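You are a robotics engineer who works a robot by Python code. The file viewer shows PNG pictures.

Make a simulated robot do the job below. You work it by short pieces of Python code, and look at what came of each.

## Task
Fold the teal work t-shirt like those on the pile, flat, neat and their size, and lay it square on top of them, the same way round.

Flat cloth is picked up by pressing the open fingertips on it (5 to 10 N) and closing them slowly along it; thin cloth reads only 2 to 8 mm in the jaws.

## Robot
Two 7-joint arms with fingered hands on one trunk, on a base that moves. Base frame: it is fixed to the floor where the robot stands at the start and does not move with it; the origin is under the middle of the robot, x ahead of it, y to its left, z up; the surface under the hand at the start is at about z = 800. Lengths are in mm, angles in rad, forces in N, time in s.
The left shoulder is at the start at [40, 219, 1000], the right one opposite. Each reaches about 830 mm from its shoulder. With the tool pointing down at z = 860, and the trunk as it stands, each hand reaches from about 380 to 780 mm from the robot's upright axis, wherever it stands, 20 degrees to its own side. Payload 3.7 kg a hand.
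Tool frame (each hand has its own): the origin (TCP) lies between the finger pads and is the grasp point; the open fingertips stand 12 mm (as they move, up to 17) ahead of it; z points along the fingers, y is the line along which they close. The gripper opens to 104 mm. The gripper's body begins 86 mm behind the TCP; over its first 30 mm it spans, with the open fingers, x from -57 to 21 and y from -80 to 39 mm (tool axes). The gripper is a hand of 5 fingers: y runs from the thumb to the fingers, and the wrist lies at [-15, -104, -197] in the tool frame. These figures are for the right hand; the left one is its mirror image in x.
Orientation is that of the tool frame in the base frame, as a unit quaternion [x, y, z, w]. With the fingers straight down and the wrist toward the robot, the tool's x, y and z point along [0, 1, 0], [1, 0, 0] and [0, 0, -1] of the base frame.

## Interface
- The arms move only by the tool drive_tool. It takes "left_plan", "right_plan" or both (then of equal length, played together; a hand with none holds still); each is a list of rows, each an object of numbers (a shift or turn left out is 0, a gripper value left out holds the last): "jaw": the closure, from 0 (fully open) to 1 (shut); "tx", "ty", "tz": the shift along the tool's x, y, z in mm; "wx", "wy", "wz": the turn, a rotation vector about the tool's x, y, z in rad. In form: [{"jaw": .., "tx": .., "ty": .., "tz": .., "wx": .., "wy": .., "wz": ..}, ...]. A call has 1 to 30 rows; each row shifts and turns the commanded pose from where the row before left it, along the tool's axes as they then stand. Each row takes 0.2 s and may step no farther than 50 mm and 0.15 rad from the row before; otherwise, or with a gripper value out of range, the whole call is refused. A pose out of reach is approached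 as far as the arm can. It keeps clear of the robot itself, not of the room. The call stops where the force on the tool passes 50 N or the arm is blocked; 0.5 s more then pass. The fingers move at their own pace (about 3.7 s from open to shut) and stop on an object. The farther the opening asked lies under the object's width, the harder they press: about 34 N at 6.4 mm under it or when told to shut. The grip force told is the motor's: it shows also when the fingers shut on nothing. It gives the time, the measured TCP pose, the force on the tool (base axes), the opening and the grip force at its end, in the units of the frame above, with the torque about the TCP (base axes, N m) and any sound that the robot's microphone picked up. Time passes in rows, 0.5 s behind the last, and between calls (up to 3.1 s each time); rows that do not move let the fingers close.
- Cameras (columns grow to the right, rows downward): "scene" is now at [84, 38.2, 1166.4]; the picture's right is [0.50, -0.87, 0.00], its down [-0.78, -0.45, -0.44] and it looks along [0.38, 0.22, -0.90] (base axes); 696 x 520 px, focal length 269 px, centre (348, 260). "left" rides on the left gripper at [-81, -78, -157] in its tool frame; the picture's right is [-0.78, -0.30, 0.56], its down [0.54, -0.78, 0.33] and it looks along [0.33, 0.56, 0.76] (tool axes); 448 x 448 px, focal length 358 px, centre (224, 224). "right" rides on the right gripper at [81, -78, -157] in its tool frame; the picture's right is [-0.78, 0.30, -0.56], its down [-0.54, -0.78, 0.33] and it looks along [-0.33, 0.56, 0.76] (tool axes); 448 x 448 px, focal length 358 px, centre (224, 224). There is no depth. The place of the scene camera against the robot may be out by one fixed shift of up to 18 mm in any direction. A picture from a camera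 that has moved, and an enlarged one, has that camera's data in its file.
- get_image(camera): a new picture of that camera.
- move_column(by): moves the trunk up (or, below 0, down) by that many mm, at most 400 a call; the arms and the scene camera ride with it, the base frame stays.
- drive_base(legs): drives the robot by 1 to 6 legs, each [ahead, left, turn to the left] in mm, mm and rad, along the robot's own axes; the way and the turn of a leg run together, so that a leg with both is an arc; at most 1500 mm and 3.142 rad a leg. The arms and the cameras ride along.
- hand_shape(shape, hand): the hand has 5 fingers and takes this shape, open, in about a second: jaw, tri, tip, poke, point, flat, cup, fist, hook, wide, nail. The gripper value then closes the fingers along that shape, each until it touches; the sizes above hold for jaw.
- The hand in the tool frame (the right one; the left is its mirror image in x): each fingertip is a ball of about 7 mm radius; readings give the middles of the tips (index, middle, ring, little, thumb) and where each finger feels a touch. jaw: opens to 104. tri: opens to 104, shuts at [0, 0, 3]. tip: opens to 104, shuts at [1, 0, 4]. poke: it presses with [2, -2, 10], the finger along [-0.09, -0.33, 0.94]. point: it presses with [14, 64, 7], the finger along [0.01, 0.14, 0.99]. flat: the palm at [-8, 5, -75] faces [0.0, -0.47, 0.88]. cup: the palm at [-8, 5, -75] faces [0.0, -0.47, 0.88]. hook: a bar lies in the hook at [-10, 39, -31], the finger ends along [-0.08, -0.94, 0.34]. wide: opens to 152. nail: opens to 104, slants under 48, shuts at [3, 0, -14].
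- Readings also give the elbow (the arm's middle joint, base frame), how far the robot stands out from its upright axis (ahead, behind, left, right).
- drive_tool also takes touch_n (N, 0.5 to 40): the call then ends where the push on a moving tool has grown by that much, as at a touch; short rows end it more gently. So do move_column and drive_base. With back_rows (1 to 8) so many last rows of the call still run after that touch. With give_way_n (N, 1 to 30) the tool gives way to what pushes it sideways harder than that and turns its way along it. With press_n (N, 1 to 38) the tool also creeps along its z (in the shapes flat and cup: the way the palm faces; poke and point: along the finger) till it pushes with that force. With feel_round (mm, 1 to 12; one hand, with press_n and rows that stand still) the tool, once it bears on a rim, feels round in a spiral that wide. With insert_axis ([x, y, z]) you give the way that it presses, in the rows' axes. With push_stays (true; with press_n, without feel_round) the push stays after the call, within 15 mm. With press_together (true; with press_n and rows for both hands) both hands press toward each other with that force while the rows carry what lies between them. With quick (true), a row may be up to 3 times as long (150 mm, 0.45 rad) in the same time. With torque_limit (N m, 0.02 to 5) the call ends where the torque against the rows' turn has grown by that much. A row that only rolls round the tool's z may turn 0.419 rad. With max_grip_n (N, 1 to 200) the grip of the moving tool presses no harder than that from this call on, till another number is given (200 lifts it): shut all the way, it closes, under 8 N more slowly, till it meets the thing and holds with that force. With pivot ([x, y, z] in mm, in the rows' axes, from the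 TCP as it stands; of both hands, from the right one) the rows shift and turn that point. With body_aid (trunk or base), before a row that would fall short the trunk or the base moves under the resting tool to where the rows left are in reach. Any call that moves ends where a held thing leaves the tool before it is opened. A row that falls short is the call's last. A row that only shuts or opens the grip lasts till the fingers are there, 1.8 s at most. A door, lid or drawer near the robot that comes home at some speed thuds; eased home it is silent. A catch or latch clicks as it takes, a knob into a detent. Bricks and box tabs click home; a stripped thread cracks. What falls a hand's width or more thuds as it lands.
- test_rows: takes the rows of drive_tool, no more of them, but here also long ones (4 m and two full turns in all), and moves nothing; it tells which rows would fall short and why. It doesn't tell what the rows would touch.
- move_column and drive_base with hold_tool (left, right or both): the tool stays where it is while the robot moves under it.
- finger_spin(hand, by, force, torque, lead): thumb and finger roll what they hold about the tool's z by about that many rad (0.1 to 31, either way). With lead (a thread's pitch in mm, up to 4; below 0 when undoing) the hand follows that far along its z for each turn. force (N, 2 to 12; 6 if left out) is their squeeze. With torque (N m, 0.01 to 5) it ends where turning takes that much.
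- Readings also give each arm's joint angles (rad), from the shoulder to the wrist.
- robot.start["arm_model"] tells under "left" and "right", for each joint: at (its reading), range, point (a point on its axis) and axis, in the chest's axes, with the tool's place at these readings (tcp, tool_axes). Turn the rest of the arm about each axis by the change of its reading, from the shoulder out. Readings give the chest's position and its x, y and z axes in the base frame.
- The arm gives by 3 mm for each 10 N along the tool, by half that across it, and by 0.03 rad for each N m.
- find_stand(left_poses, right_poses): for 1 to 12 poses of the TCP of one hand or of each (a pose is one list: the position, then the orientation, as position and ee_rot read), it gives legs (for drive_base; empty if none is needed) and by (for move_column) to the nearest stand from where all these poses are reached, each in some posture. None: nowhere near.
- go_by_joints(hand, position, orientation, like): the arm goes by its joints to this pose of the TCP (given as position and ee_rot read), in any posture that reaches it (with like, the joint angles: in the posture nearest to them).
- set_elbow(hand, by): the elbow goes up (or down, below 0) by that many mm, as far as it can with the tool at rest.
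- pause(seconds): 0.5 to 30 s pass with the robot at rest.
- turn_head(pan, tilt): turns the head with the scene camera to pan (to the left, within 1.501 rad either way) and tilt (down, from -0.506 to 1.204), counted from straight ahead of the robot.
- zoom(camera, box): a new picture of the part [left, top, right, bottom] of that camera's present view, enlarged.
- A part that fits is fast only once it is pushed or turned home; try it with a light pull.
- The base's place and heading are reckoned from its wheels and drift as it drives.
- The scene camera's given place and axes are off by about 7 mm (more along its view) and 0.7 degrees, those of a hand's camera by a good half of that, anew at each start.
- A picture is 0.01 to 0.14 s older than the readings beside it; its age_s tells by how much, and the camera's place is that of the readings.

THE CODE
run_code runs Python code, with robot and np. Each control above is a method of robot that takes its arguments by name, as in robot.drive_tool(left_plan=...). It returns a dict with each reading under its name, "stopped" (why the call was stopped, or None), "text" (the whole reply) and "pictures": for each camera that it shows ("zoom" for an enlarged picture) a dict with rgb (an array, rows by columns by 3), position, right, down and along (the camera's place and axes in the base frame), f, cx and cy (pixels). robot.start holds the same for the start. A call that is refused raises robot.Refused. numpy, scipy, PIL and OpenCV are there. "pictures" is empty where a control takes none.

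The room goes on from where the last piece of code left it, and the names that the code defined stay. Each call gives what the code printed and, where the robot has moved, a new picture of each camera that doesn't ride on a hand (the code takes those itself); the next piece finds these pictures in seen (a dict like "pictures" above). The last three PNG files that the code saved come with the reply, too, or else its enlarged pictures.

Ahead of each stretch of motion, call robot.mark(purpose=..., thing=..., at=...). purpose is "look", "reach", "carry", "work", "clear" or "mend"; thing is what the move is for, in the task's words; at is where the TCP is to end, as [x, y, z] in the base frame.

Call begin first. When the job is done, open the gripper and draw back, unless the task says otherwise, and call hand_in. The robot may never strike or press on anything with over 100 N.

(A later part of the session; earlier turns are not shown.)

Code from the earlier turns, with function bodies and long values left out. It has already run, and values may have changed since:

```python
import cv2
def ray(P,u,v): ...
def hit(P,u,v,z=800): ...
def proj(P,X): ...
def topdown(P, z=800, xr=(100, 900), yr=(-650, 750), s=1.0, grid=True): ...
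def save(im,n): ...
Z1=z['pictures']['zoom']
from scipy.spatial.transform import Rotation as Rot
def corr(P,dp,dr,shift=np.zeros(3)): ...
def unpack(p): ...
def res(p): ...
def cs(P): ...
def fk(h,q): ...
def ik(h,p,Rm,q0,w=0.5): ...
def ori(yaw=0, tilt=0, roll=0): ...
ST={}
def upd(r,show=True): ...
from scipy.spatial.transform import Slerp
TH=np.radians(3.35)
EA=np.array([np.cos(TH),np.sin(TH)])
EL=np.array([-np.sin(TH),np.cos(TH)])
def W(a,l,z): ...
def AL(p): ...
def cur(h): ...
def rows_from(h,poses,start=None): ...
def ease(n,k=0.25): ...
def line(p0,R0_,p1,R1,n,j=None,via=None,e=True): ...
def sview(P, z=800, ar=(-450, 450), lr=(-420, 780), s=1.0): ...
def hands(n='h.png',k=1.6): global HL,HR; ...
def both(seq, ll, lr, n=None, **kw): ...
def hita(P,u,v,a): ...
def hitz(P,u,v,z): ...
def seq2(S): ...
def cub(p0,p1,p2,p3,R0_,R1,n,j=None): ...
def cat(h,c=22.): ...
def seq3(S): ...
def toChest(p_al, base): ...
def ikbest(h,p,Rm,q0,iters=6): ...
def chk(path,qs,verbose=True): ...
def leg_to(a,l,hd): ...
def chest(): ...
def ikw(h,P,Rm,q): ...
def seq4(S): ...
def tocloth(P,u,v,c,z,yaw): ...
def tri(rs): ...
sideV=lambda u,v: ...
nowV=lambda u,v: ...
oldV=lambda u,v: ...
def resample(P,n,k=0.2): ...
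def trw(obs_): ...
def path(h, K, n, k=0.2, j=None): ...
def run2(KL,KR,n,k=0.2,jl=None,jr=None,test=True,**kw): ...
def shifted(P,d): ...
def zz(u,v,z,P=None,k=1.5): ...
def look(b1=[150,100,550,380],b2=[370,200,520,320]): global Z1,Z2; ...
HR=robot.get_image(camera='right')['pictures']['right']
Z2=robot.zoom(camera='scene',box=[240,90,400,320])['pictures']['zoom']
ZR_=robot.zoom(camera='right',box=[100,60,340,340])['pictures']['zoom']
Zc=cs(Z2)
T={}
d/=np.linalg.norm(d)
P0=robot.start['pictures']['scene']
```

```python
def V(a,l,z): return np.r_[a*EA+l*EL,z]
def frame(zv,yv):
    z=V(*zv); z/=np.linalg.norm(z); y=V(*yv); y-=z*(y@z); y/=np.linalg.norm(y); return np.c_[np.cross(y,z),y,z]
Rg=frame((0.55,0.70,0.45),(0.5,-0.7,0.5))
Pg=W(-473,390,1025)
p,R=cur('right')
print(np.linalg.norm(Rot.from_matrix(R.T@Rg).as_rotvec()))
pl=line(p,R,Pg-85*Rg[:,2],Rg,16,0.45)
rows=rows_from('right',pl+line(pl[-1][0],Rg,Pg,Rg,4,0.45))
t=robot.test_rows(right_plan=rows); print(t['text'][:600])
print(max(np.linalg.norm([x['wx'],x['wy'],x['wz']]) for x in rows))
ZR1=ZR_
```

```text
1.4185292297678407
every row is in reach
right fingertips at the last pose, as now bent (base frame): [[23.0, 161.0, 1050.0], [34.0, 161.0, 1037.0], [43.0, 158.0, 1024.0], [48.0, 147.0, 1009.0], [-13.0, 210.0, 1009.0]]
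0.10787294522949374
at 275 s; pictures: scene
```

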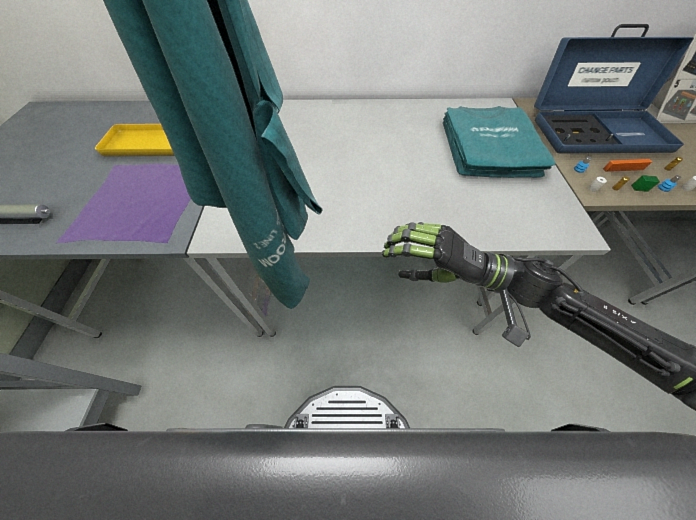

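```python
r=upd(robot.drive_tool(right_plan=rows_from('right',pl)))
HR=robot.get_image(camera='right')['pictures']['right']
Z2=robot.zoom(camera='scene',box=[240,140,400,340])['pictures']['zoom']
save(cv2.resize(Z2['rgb'],None,fx=1.6,fy=1.6,interpolation=cv2.INTER_CUBIC),'z2.png')
im=cv2.resize(HR['rgb'],None,fx=2.4,fy=2.4,interpolation=cv2.INTER_CUBIC)
for X,c in [(Pg,(255,255,0)),(W(-499,388,1025),(255,0,0)),(W(-543,383,1055),(255,0,255))]:
    u,v=proj(HR,X); cv2.drawMarker(im,(int(u*2.4),int(v*2.4)),c,cv2.MARKER_CROSS,20,1)
save(im,'h.png')
```

```text
t 279.2 stopped None base [-408.9, 84.4, 0.05] chest z 1197.2
  left [-17.9, 246.0, 1629.9] yaw/roll/tilt [-0.54  -0.002  0.902] F [-1.7, -0.5, -0.7] w 0.3 g 34.2 q [2.419, 0.641, -0.935, 1.297, 1.545, -1.316, 0.393]
  right [-38.7, 121.0, 987.5] yaw/roll/tilt [1.554 0.828 2.306] F [-0.5, 0.2, 0.4] w 56.8 g 0.1 q [-0.234, 0.012, -0.595, 1.669, 0.267, 0.911, 0.874]
  extra {"right joints allow a turn about the tool's z of": [0.873, -4.887]}
at 279 s; pictures: scene, z2.png, h.png
```

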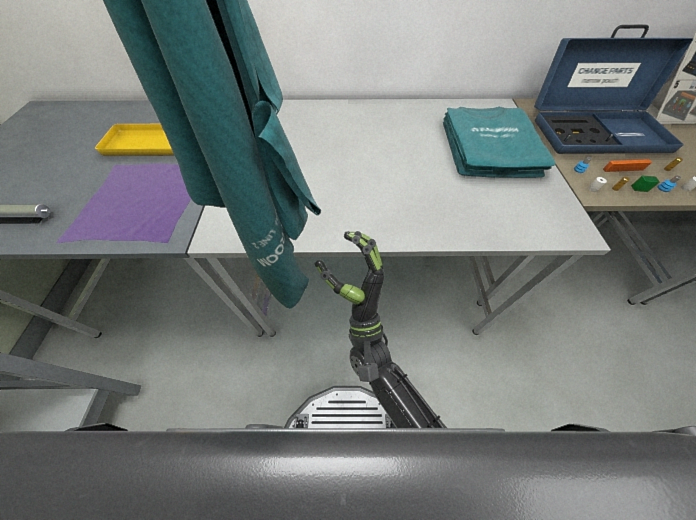

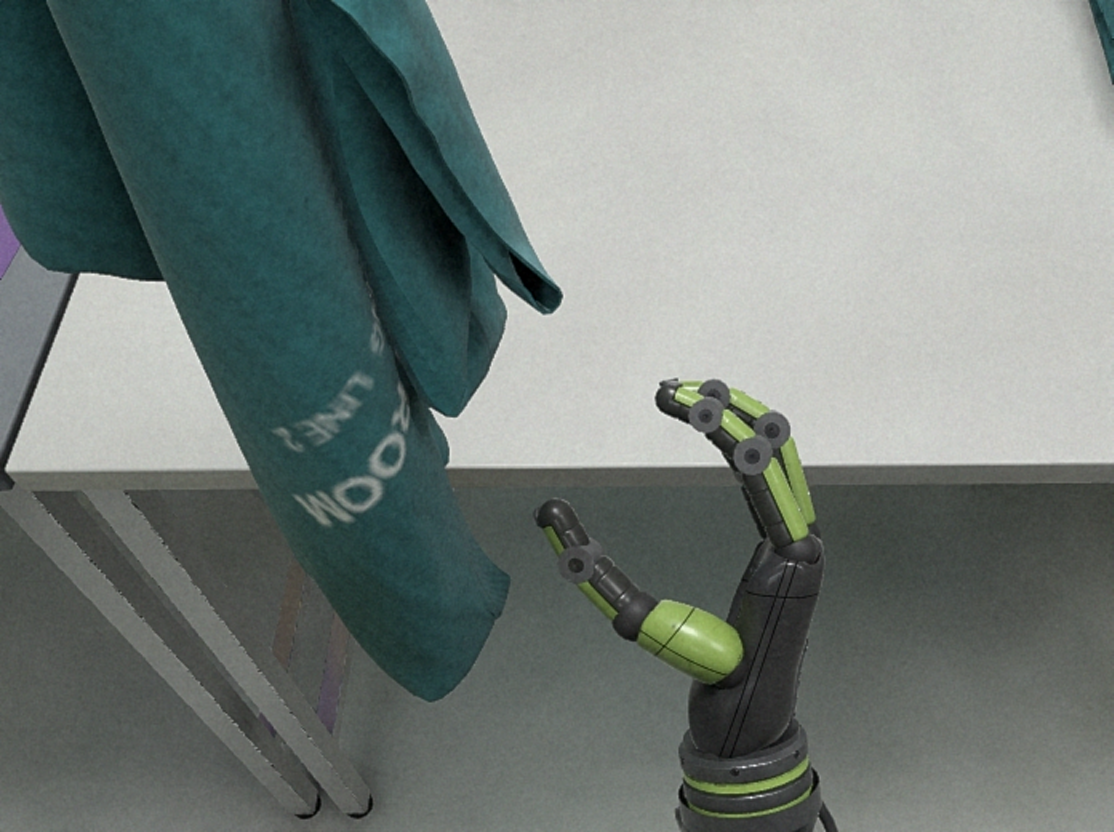

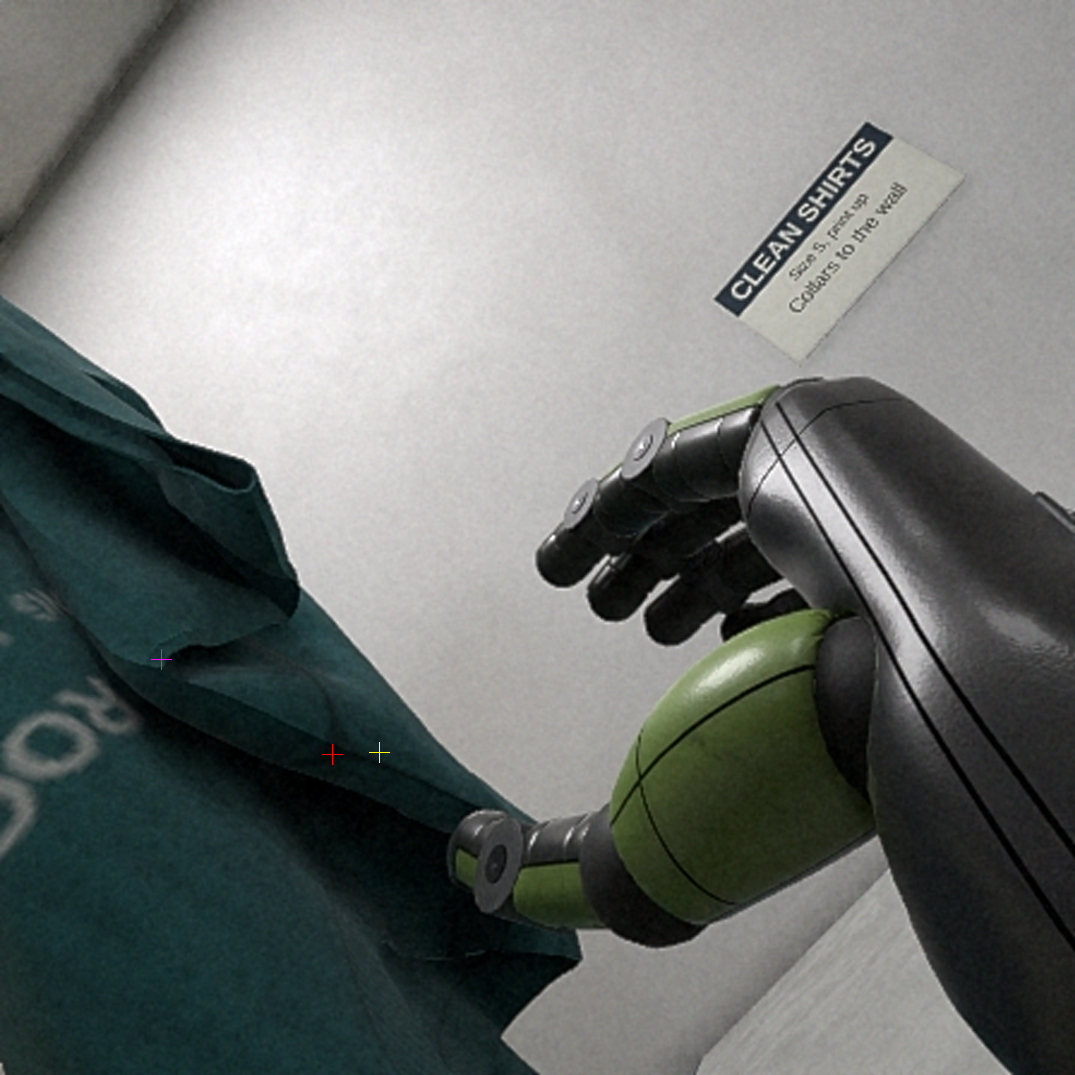

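```python
Pg=W(-474,393,1024)
p,R=cur('right')
r=upd(robot.drive_tool(right_plan=rows_from('right',line(p,R,Pg,Rg,6,0.48))))
def look2(box):
    global HR,Z2
    HR=robot.get_image(camera='right')['pictures']['right']
    Z2=robot.zoom(camera='scene',box=box)['pictures']['zoom']
    save(cv2.resize(Z2['rgb'],None,fx=1.6,fy=1.6,interpolation=cv2.INTER_CUBIC),'z2.png')
    g=((HR['rgb']/255.)**0.6*255).astype(np.uint8)
    save(cv2.resize(g,None,fx=2.4,fy=2.4,interpolation=cv2.INTER_CUBIC),'h.png')
look2([240,160,380,310])
```

```text
t 280.8 stopped None base [-408.9, 84.4, 0.05] chest z 1197.1
  left [-16.9, 246.0, 1629.5] yaw/roll/tilt [-0.539 -0.001  0.903] F [-1.6, -0.5, -0.7] w 0.3 g 33.8 q [2.421, 0.639, -0.935, 1.295, 1.543, -1.316, 0.393]
  right [4.6, 186.5, 1023.5] yaw/roll/tilt [1.557 0.836 2.311] F [-0.6, -0.2, 0.4] w 53.8 g 0.1 q [-0.01, -0.063, -0.754, 1.573, 0.515, 0.853, 0.609]
  extra {"right joints allow a turn about the tool's z of": [0.524, -3.316]}
at 281 s; pictures: scene, z2.png, h.png
```

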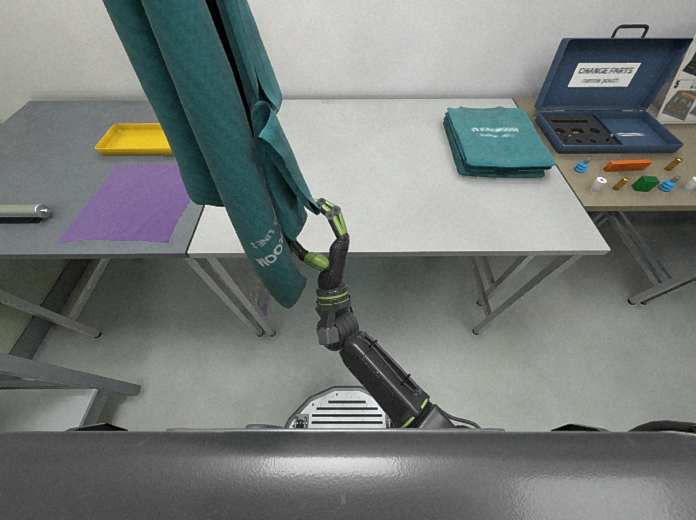

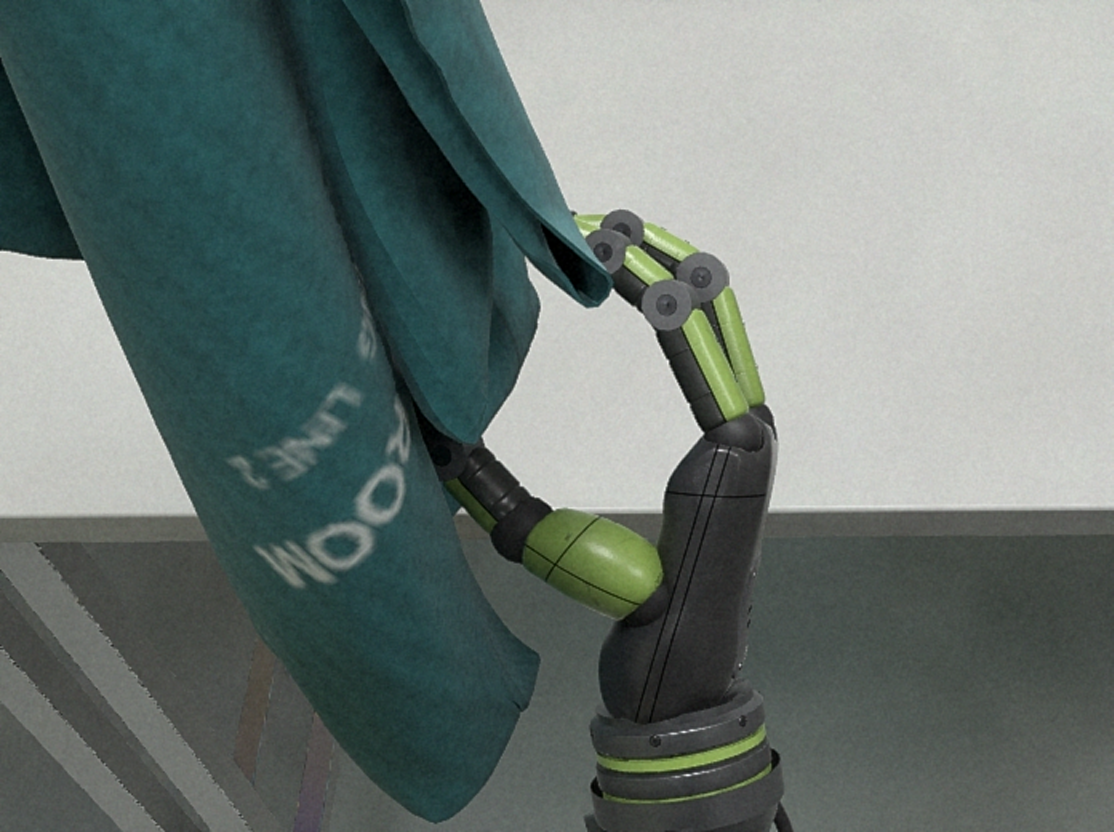

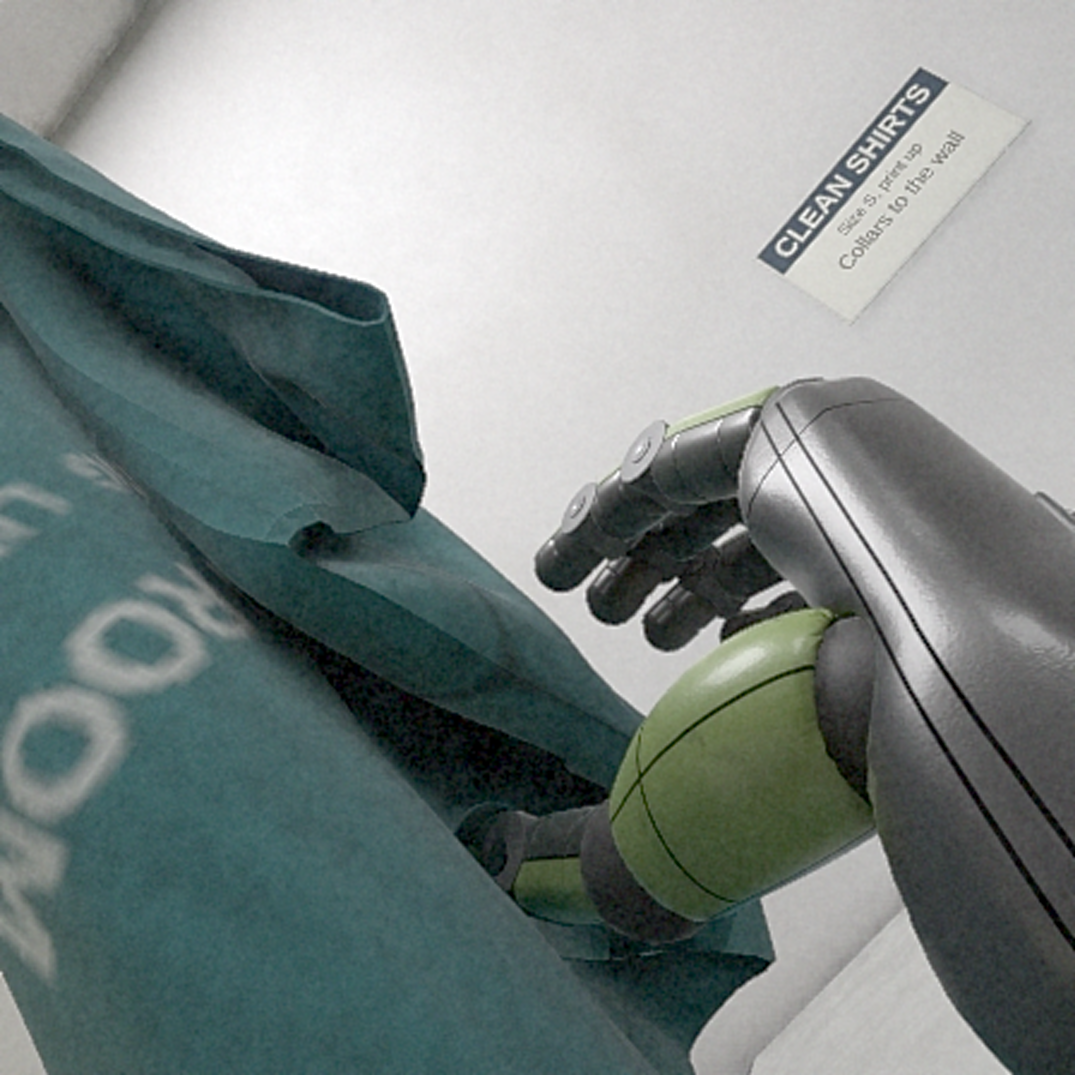

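```python
rows=[dict(jaw=float(j),tz=0.7) for j in np.linspace(0.54,1.0,9)]+[dict(jaw=1.0)]*3
r=upd(robot.drive_tool(right_plan=rows))
print(r.get('right_touch'))
look2([240,160,380,310])
```

```text
t 284.0 stopped stopped in row 3 (right hand): the held thing left the tool; the commanded pose is now the measured one base [-408.9, 84.4, 0.05] chest z 1197.2
  left [-17.0, 245.9, 1629.5] yaw/roll/tilt [-0.539 -0.001  0.903] F [-1.6, -0.6, -0.7] w 0.3 g 34.5 q [2.421, 0.639, -0.935, 1.297, 1.545, -1.316, 0.393]
  right [6.4, 187.7, 1024.3] yaw/roll/tilt [1.555 0.838 2.308] F [-0.9, -0.3, 0.3] w 33.0 g 0.1 q [0.031, -0.03, -0.806, 1.567, 0.607, 0.88, 0.546]
  extra {"right joints allow a turn about the tool's z of": [0.698, -3.316], 'stopped in row 3 (right hand)': 'the held thing left the tool; the commanded pose is now the measured one'}
None
at 285 s; pictures: scene, z2.png, h.png
```

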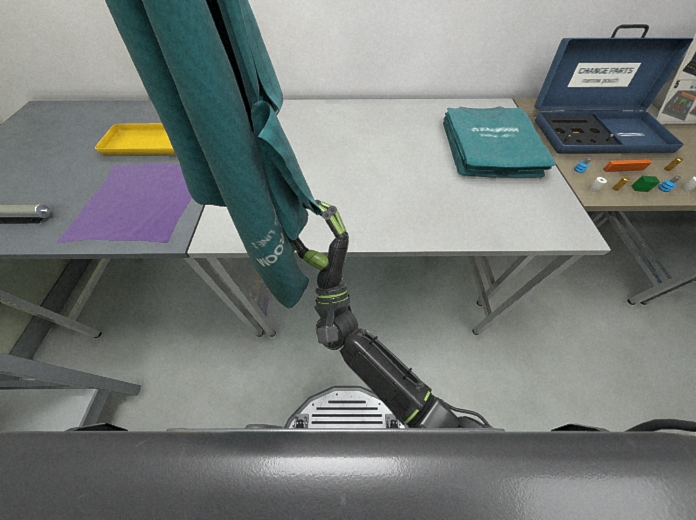

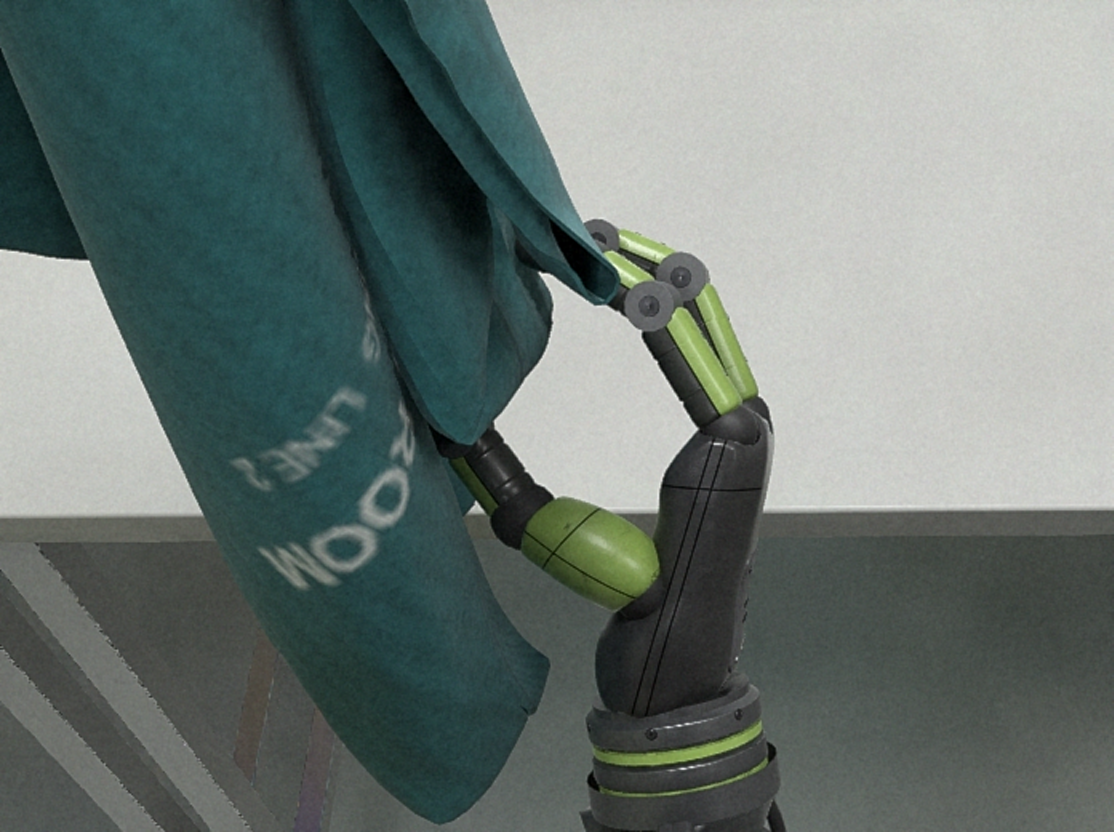

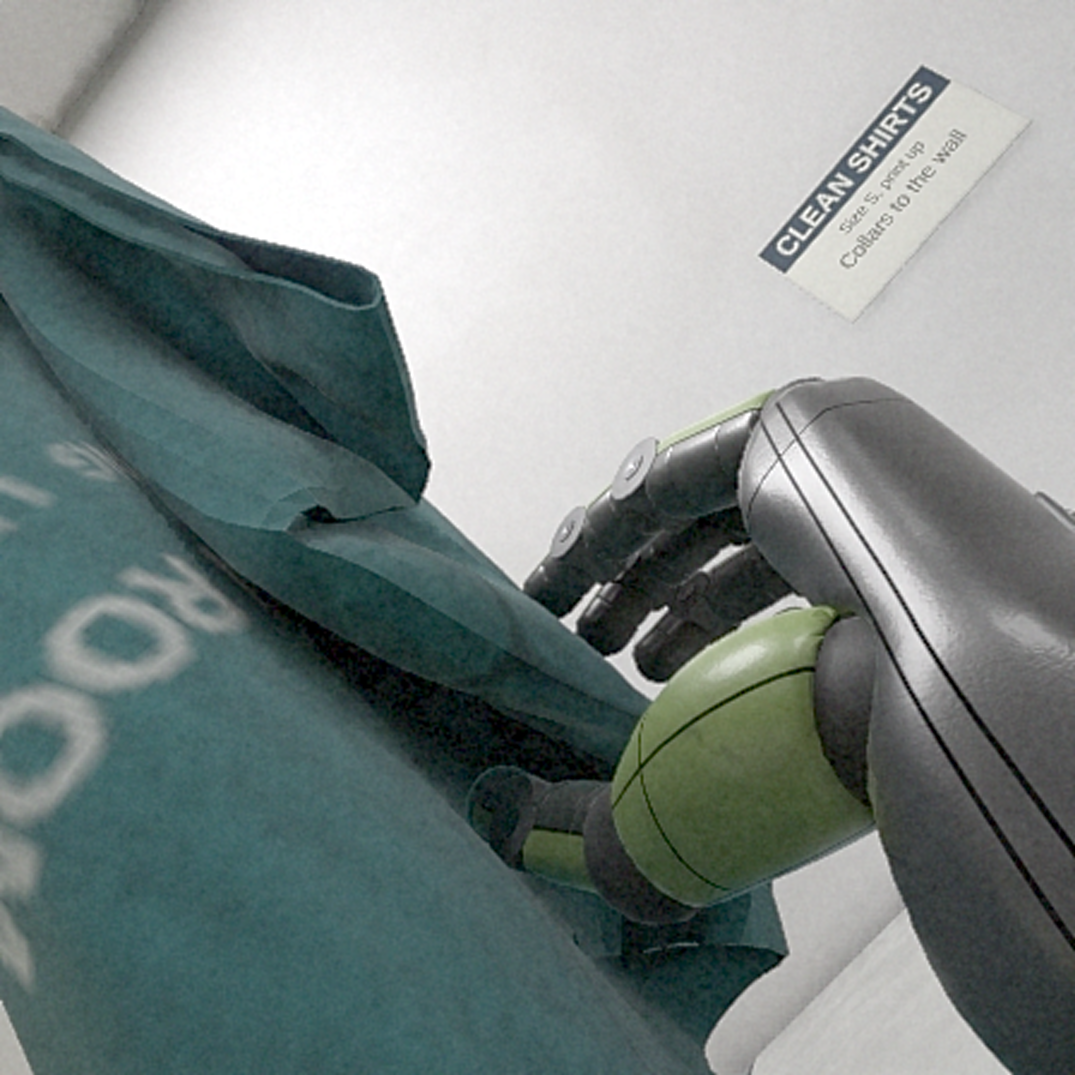

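```python
rows=[dict(jaw=float(j),tz=0.7) for j in np.linspace(0.74,1.0,6)]+[dict(jaw=1.0)]*3
r=upd(robot.drive_tool(right_plan=rows))
print(r.get('right_touch'))
look2([240,160,380,310])
```

```text
t 287.7 stopped None base [-408.9, 84.4, 0.05] chest z 1197.1
  left [-17.0, 245.9, 1629.4] yaw/roll/tilt [-0.54  -0.002  0.902] F [-1.7, -0.6, -1.2] w 0.3 g 34.0 q [2.421, 0.639, -0.935, 1.297, 1.545, -1.316, 0.393]
  right [8.4, 190.5, 1026.5] yaw/roll/tilt [1.555 0.838 2.308] F [-1.1, -0.4, 1.0] w 3.0 g 33.5 q [0.047, -0.031, -0.819, 1.562, 0.63, 0.883, 0.529]
  extra {'left_mean force': [-1.68, -0.48, -1.25], 'right_mean force': [-1.14, -0.29, 0.79], "right joints allow a turn about the tool's z of": [0.698, -3.316]}
None
at 288 s; pictures: scene, z2.png, h.png
```

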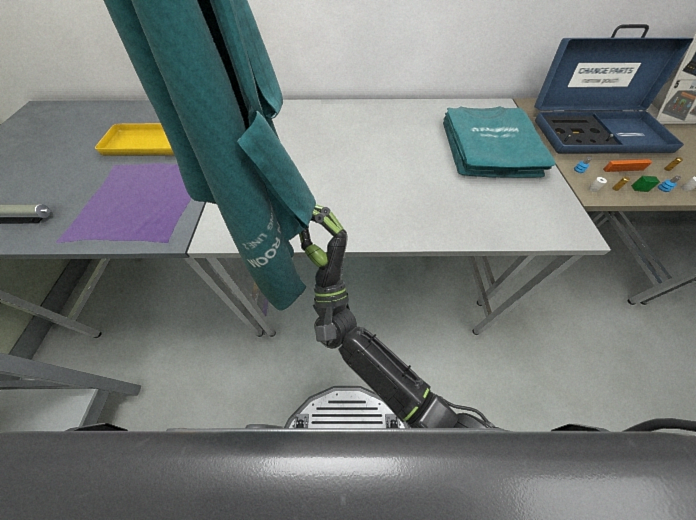

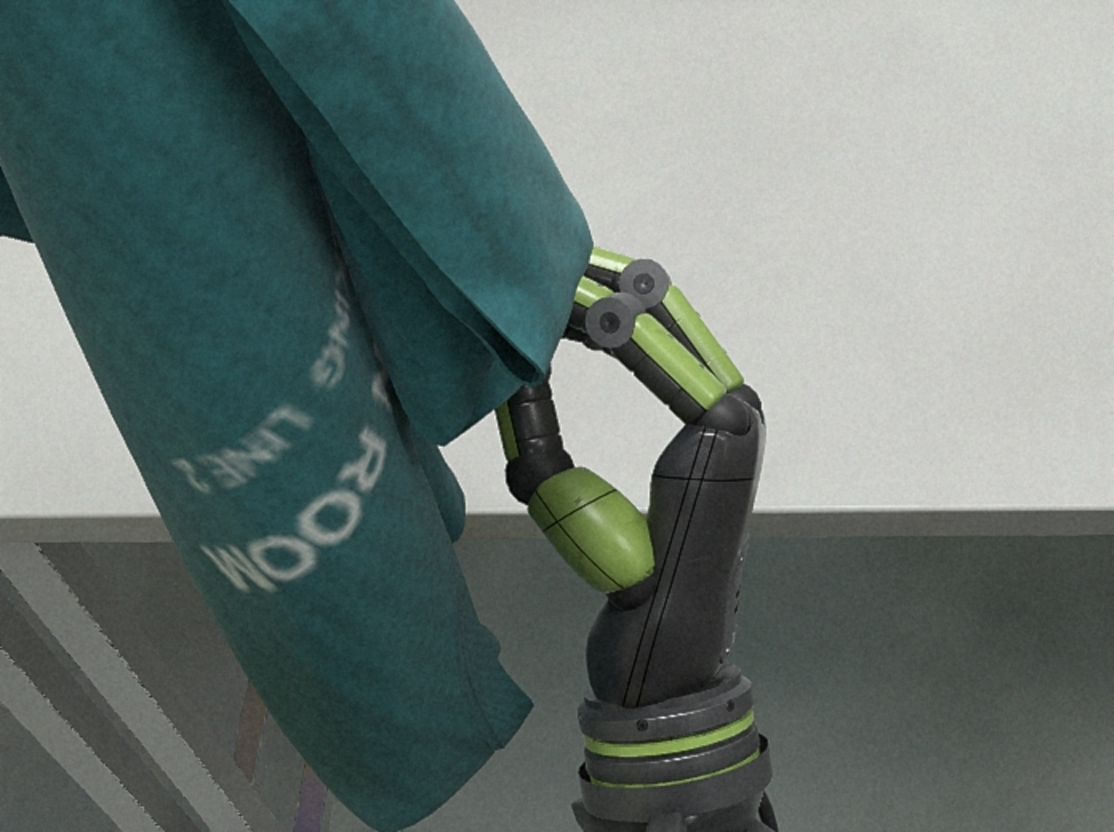

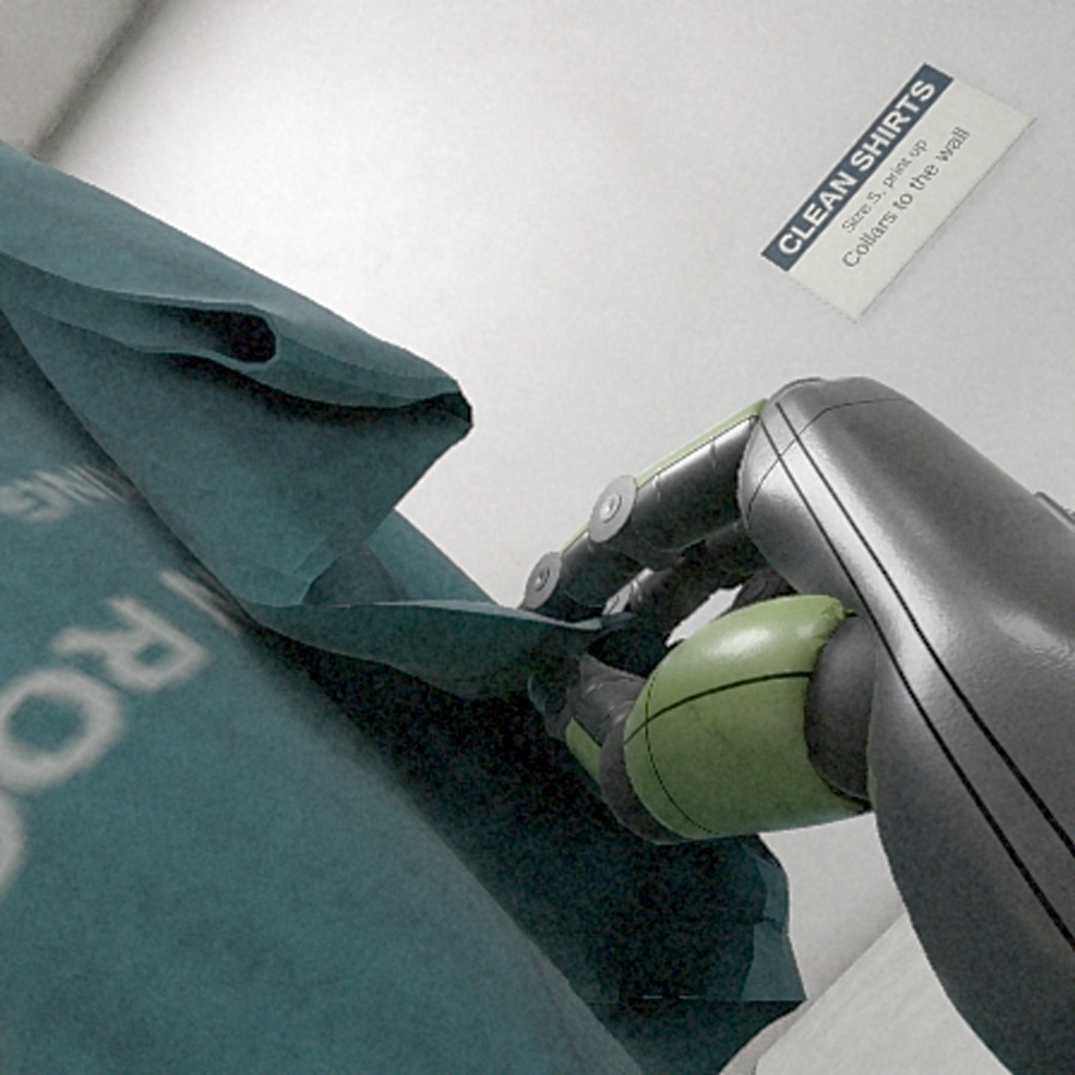

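```python
robot.mark(purpose='mend',thing='teal t-shirt, spreading it between both hands',at=[float(x) for x in W(-450,40,1500)])
pL,RL=cur('left'); pR,RR=cur('right')
RL1=ori(TH-0.2,0.9); RR1=ori(TH,0.55,0.8)
PL1=W(-450,636,1540); PR1=W(-450,40,1505)
d0=pR-pL; d1=PR1-PL1; u0=d0/np.linalg.norm(d0); u1=d1/np.linalg.norm(d1); om=np.arccos(u0@u1)
sL=Slerp([0,1],Rot.from_matrix([RL,RL1])); sR=Slerp([0,1],Rot.from_matrix([RR,RR1]))
Lp=[];Rp=[]
for s in np.minimum(ease(24),1):
    u=(np.sin((1-s)*om)*u0+np.sin(s*om)*u1)/np.sin(om)
    D=np.interp(s,[0,0.15,0.85,1],[np.linalg.norm(d0),588,588,np.linalg.norm(d1)])
    a_=pL+(PL1-pL)*s
    Lp.append((a_,sL(s).as_matrix(),1.0)); Rp.append((a_+D*u,sR(s).as_matrix(),1.0))
dd=dict(left_plan=rows_from('left',Lp),right_plan=rows_from('right',Rp))
t=robot.test_rows(**dd); print(t['text'][:700])
print(max(np.linalg.norm([x['wx'],x['wy'],x['wz']]) for x in dd['right_plan']),max(np.linalg.norm([x['tx'],x['ty'],x['tz']]) for x in dd['right_plan']))
if 'every row is in reach' in t['text']:
    r=upd(robot.drive_tool(**dd))
    look(b1=[0,0,696,420],b2=[380,0,696,260])
```

```text
right hand would fall short: row 12, 13, 14 (row 12: joint 4 at its end (1 is at the shoulder); short by 11.0 mm and 0.017 rad; another posture of the arm reaches the last pose; with body_aid the robot looks for a place from which the rows are in reach)
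left fingertips at the last pose, as now bent (base frame): [[27.0, 417.0, 1549.0], [15.0, 438.0, 1541.0], [20.0, 455.0, 1543.0], [14.0, 471.0, 1552.0], [16.0, 426.0, 1547.0]]
right fingertips at the last pose, as now bent (base frame): [[58.0, -160.0, 1512.0], [60.0, -174.0, 1498.0], [53.0, -185.0, 1486.0], [48.0, -205.0, 1484.0], [50.0, -169.0, 1506.0]]
0.056401076379993774 36.02971495454479
at 289 s; pictures: scene
```

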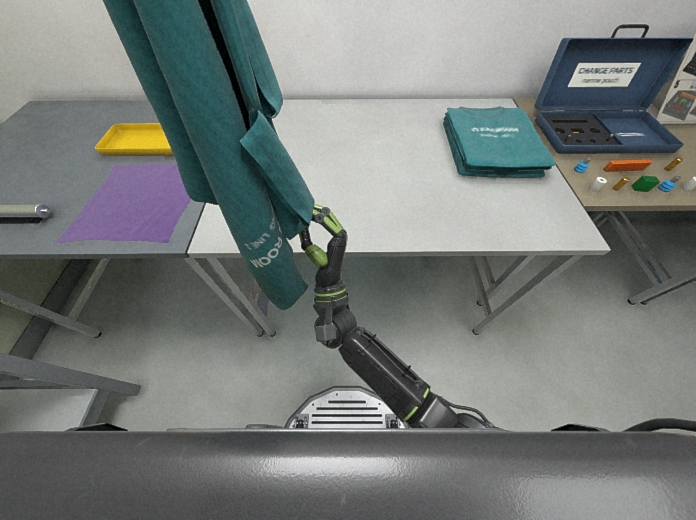

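```python
PL1=W(-370,636,1560); PR1=W(-370,40,1525)
d1=PR1-PL1; u1=d1/np.linalg.norm(d1); om=np.arccos(u0@u1)
Lp=[];Rp=[]
for s in np.minimum(ease(24),1):
    u=(np.sin((1-s)*om)*u0+np.sin(s*om)*u1)/np.sin(om)
    D=np.interp(s,[0,0.15,0.85,1],[np.linalg.norm(d0),588,588,np.linalg.norm(d1)])
    a_=pL+(PL1-pL)*np.array([1-(1-s)**2,s,s**3])
    Lp.append((a_,sL(s).as_matrix(),1.0)); Rp.append((a_+D*u,sR(s).as_matrix(),1.0))
dd=dict(left_plan=rows_from('left',Lp),right_plan=rows_from('right',Rp))
t=robot.test_rows(**dd); print(t['text'][:400])
if 'every row is in reach' in t['text']:
    r=upd(robot.drive_tool(**dd))
    look(b1=[0,0,696,420],b2=[380,0,696,260])
```

```text
every row is in reach
left fingertips at the last pose, as now bent (base frame): [[107.0, 421.0, 1570.0], [94.0, 442.0, 1562.0], [99.0, 460.0, 1563.0], [93.0, 476.0, 1572.0], [95.0, 431.0, 1567.0]]
right fingertips at the last pose, as now bent (base frame): [[137.0, -156.0, 1531.0], [139.0, -169.0, 1518.0], [132.0, -180.0, 1506.0], [128.0, -201.0, 1503.0], [130.0, -165.0, 1526.0]]
t 294.3 stopped None base [-408.9, 84.4, 0.05] chest z 1196.7
  left [93.0, 434.1, 1561.2] yaw/roll/tilt [-0.142  0.001  0.899] F [-1.7, -0.6, 0.6] w 0.2 g 34.2 q [2.253, 0.894, -1.04, 1.302, 1.321, -1.206, 0.264]
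  right [127.3, -161.6, 1524.6] yaw/roll/tilt [0.059 0.803 0.551] F [-0.3, -0.1, -0.6] w 2.9 g 33.8 q [1.906, 0.574, -0.328, 1.295, 0.941, -1.721, 0.925]
  extra {"left joints allow a turn about the tool's z of": [1.047, -1.92], "right joints allow a turn about the tool's z of": [1.222, -1.571]}
at 297 s; pictures: scene, h.png, z.png, z2.png
```

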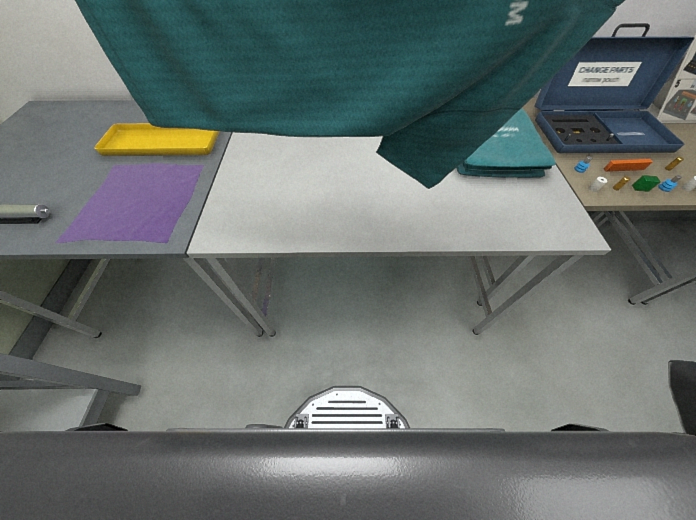

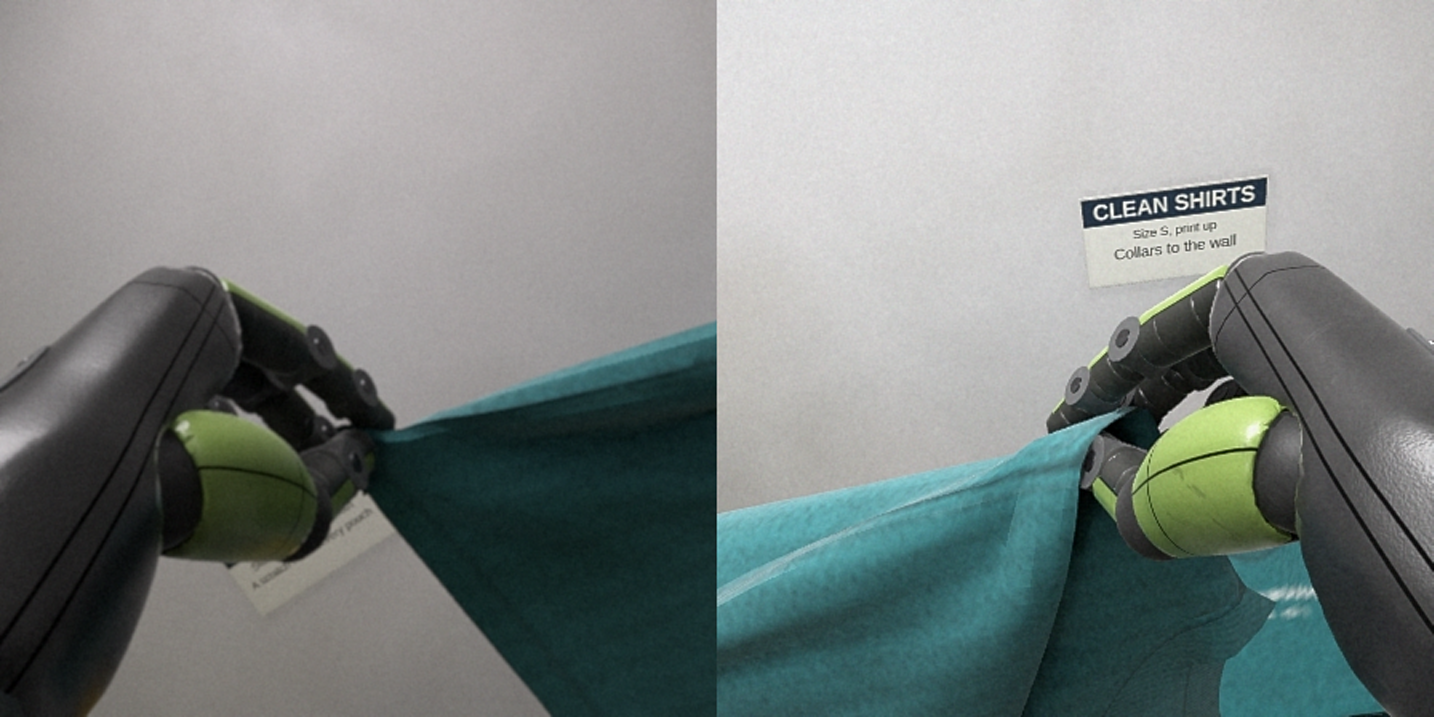

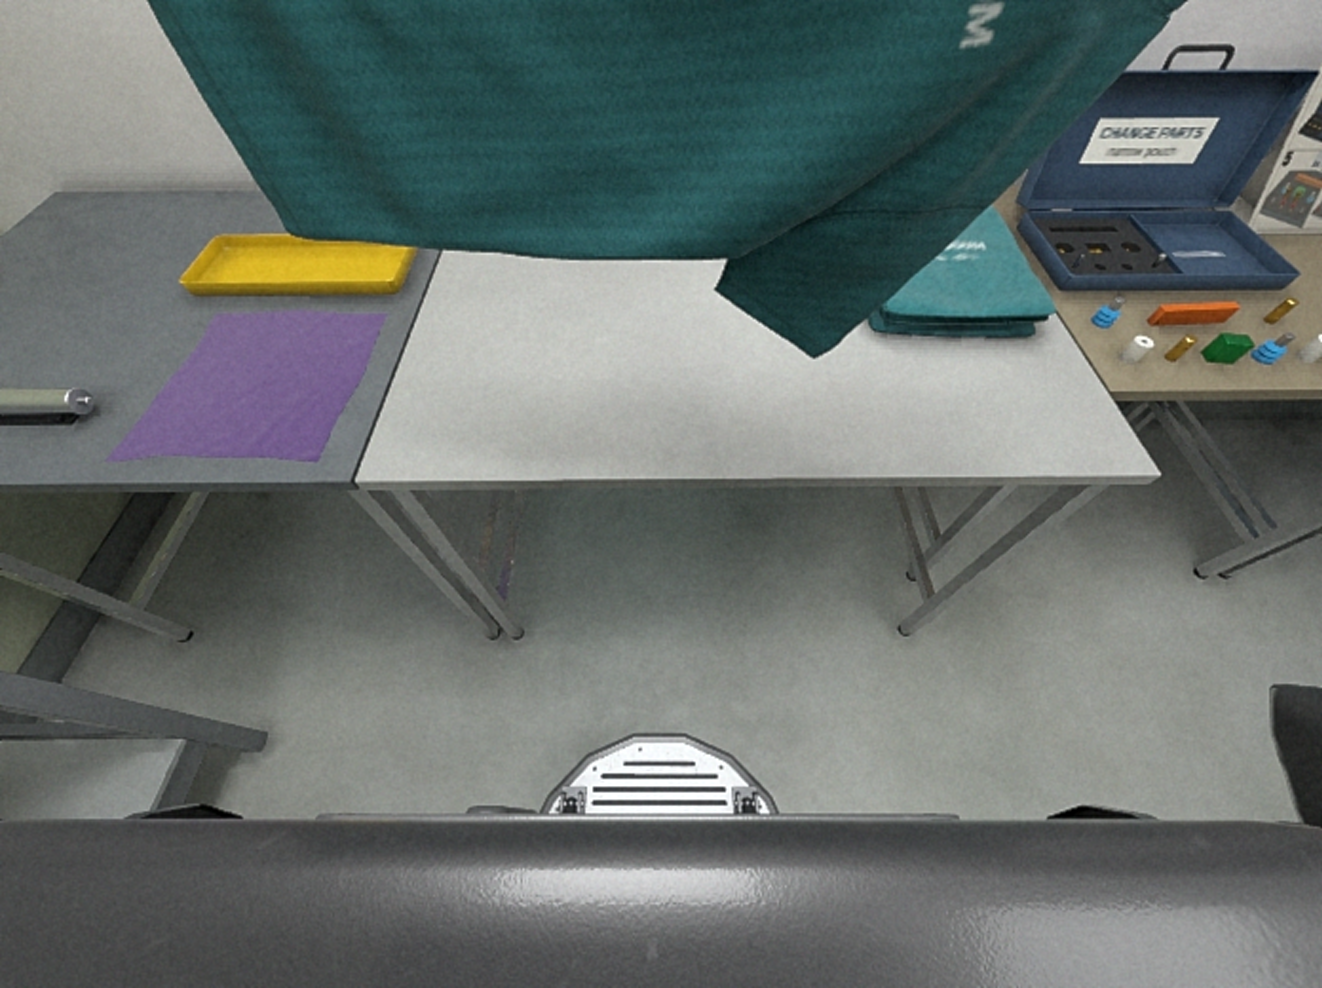

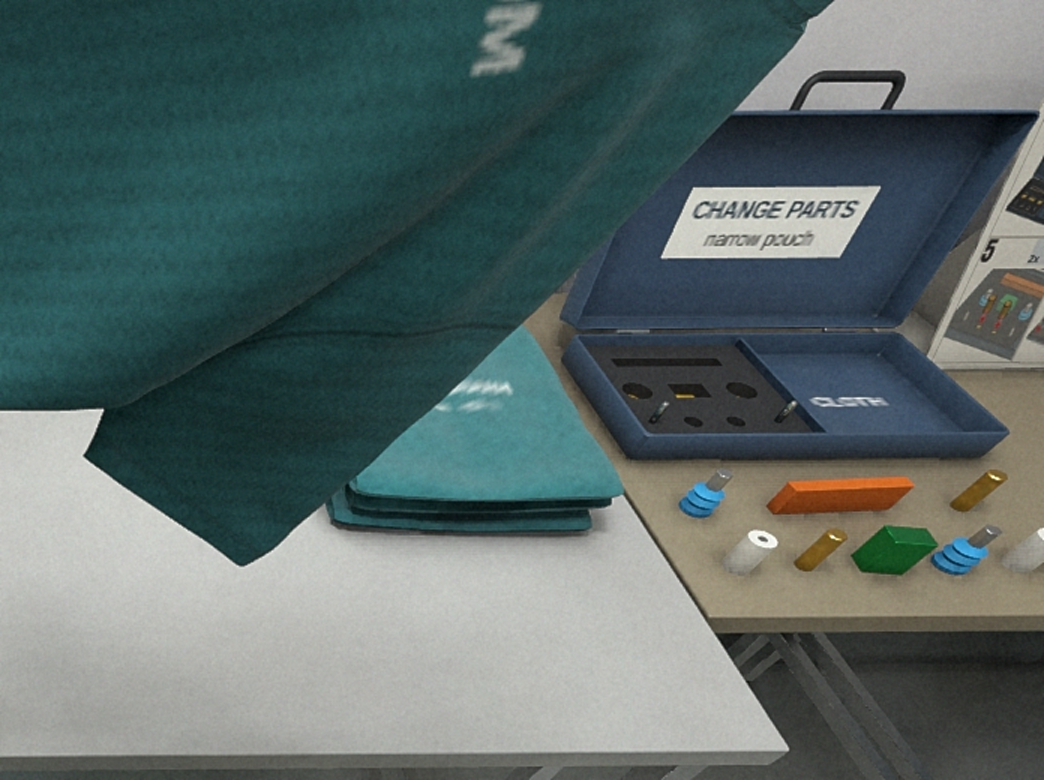

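```python
Zc=cs(Z1)
for nm,uv in [('TB',(815,357)),('slo',(716,290)),('armpit',(728,260)),('KB',(288,236)),('mid',(520,255)),('shB',(985,210)),('neckB',(1170,15))]:
    print(nm,[hita(Zc,uv[0]/1.9,uv[1]/1.9,a_) for a_ in (-390,-370,-350)])
print(AL(cur('left')[0]),AL(cur('right')[0]),ST['trunk travel left (down, up)'])
```

```text
TB [array([-390.,  147., 1016.]), array([-370.,  139.,  997.]), array([-350.,  131.,  979.])]
slo [array([-390.,  255., 1095.]), array([-370.,  252., 1080.]), array([-350.,  250., 1066.])]
armpit [array([-390.,  247., 1123.]), array([-370.,  244., 1111.]), array([-350.,  241., 1098.])]
KB [array([-390.,  602., 1147.]), array([-370.,  617., 1136.]), array([-350.,  632., 1124.])]
mid [array([-390.,  421., 1129.]), array([-370.,  427., 1117.]), array([-350.,  433., 1104.])]
shB [array([-390.,   52., 1164.]), array([-370.,   39., 1153.]), array([-350.,   26., 1142.])]
neckB [array([-390.,    3., 1278.]), array([-370.,  -13., 1273.]), array([-350.,  -28., 1267.])]
[-370.313  635.225] [-370.882   38.538] [-434.0, 37.0]
at 297 s; pictures: none, as the robot has not moved
```

```python
robot.mark(purpose='carry',thing='teal t-shirt, face down onto the table',at=[float(x) for x in W(-322,62,822)])
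r=upd(robot.drive_base(legs=[leg_to(-503,338,0)]))
print(AL(cur('left')[0]),AL(cur('right')[0]),AL(np.r_[ST['robot x, y, heading'][:2],0]))
from scipy.interpolate import PchipInterpolator
from scipy.spatial.transform import RotationSpline
def plan3(KL,KR,n,k=0.2,jl=1.0,jr=1.0):
    # waypoints (a,l,z,yaw,tilt,roll)
    def full(h,K):
        p,R=cur(h)
        return np.array([[*AL(p),p[2]]]+[list(x[:3]) for x in K],float),[R]+[ori(TH+x[3],x[4],x[5] if len(x)>5 else 0) for x in K]
    A,RA=full('left',KL); B,RB=full('right',KR)
    d=np.r_[0,np.cumsum(np.maximum(np.maximum(np.linalg.norm(np.diff(A,axis=0),axis=1),np.linalg.norm(np.diff(B,axis=0),axis=1)),1.0))]
    s=np.minimum(ease(n,k),1)*d[-1]; s=np.minimum(s,d[-1])
    f=lambda X,RX,j:[(W(*x),Rm,jj) for x,Rm,jj in zip(PchipInterpolator(d,X)(s),Slerp(d,Rot.from_matrix(RX))(s).as_matrix(),np.broadcast_to(j,n))]
    return dict(left_plan=rows_from('left',f(A,RA,jl)),right_plan=rows_from('right',f(B,RB,jr)))
def go(dd,run=True,**kw):
    mx=max(np.linalg.norm([x.get('tx',0),x.get('ty',0),x.get('tz',0)]) for v in dd.values() for x in v); mw=max(np.linalg.norm([x.get('wx',0),x.get('wy',0),x.get('wz',0)]) for v in dd.values() for x in v)
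    t=robot.test_rows(**dd)
    ok='every row is in reach' in t['text']
    if not ok or not run or mx>50 or mw>0.15:
        print('max step',round(mx,1),round(mw,3),t['text'].split('\n')[0][:500] if ok else t['text'][:900]); return None
    return upd(robot.drive_tool(**dd,**kw))
dd=plan3([(280,660,1425,-0.1,1.05,0),(285,660,1378,-0.1,1.05,0),(125,660,1278,-0.1,0.9,0),(-22,660,1178,-0.1,0.7,0)],
         [(280,62,1405,0,1.0,0.35),(285,62,1358,0,1.0,0.35),(125,62,1258,0,0.8,0.45),(-20,62,1158,0,0.65,0.5)],28)
go(dd,run=False)
```

```text
t 300.4 stopped None base [-10.9, 127.6, 0.056] chest z 1196.7
  left [488.5, 478.9, 1560.4] yaw/roll/tilt [-0.139  0.002  0.899] F [-1.7, -0.5, 0.3] w 0.2 g 34.0 q [2.253, 0.895, -1.04, 1.304, 1.321, -1.206, 0.264]
  right [525.5, -115.3, 1523.8] yaw/roll/tilt [0.065 0.802 0.55 ] F [-0.4, 0.2, -1.1] w 2.9 g 34.3 q [1.902, 0.574, -0.328, 1.3, 0.941, -1.721, 0.929]
[ 27.129 656.837] [29.343 61.49 ] [-491.946  335.32 ]
max step 35.5 0.065 every row is in reach
at 301 s; pictures: scene
```

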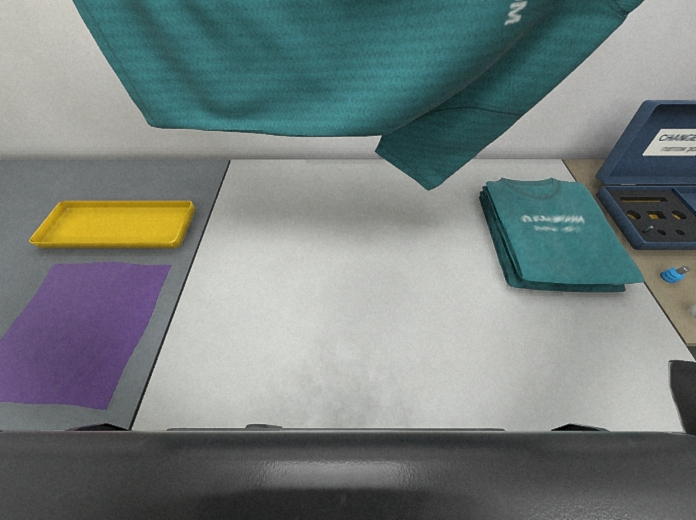

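```python
dd=plan3([(230,660,1490,-0.1,1.05,0),(296,660,1388,-0.1,1.05,0)],[(230,60,1465,0,0.9,0.45),(296,60,1368,0,1.0,0.35)],14)
r=go(dd)
if r is not None:
    robot.pause(seconds=0.8)
    look(b1=[180,0,540,260],b2=[330,110,480,220])
```

```text
t 308.0 stopped None base [-10.9, 127.6, 0.056] chest z 1196.4
  left [757.0, 496.8, 1388.3] yaw/roll/tilt [-0.042  0.004  1.046] F [-2.0, -0.6, 0.7] w 0.2 g 34.1 q [1.77, 0.604, -1.108, 0.798, 1.127, -0.4, 0.117]
  right [791.6, -101.3, 1368.3] yaw/roll/tilt [0.058 0.351 0.999] F [-1.3, 0.4, -0.8] w 2.9 g 34.2 q [1.527, 0.412, -0.583, 0.972, 0.401, -0.693, 0.686]
  extra {"left joints allow a turn about the tool's z of": [0.0, 0.0], "right joints allow a turn about the tool's z of": [1.047, -0.349]}
at 310 s; pictures: scene, h.png, z.png, z2.png
```

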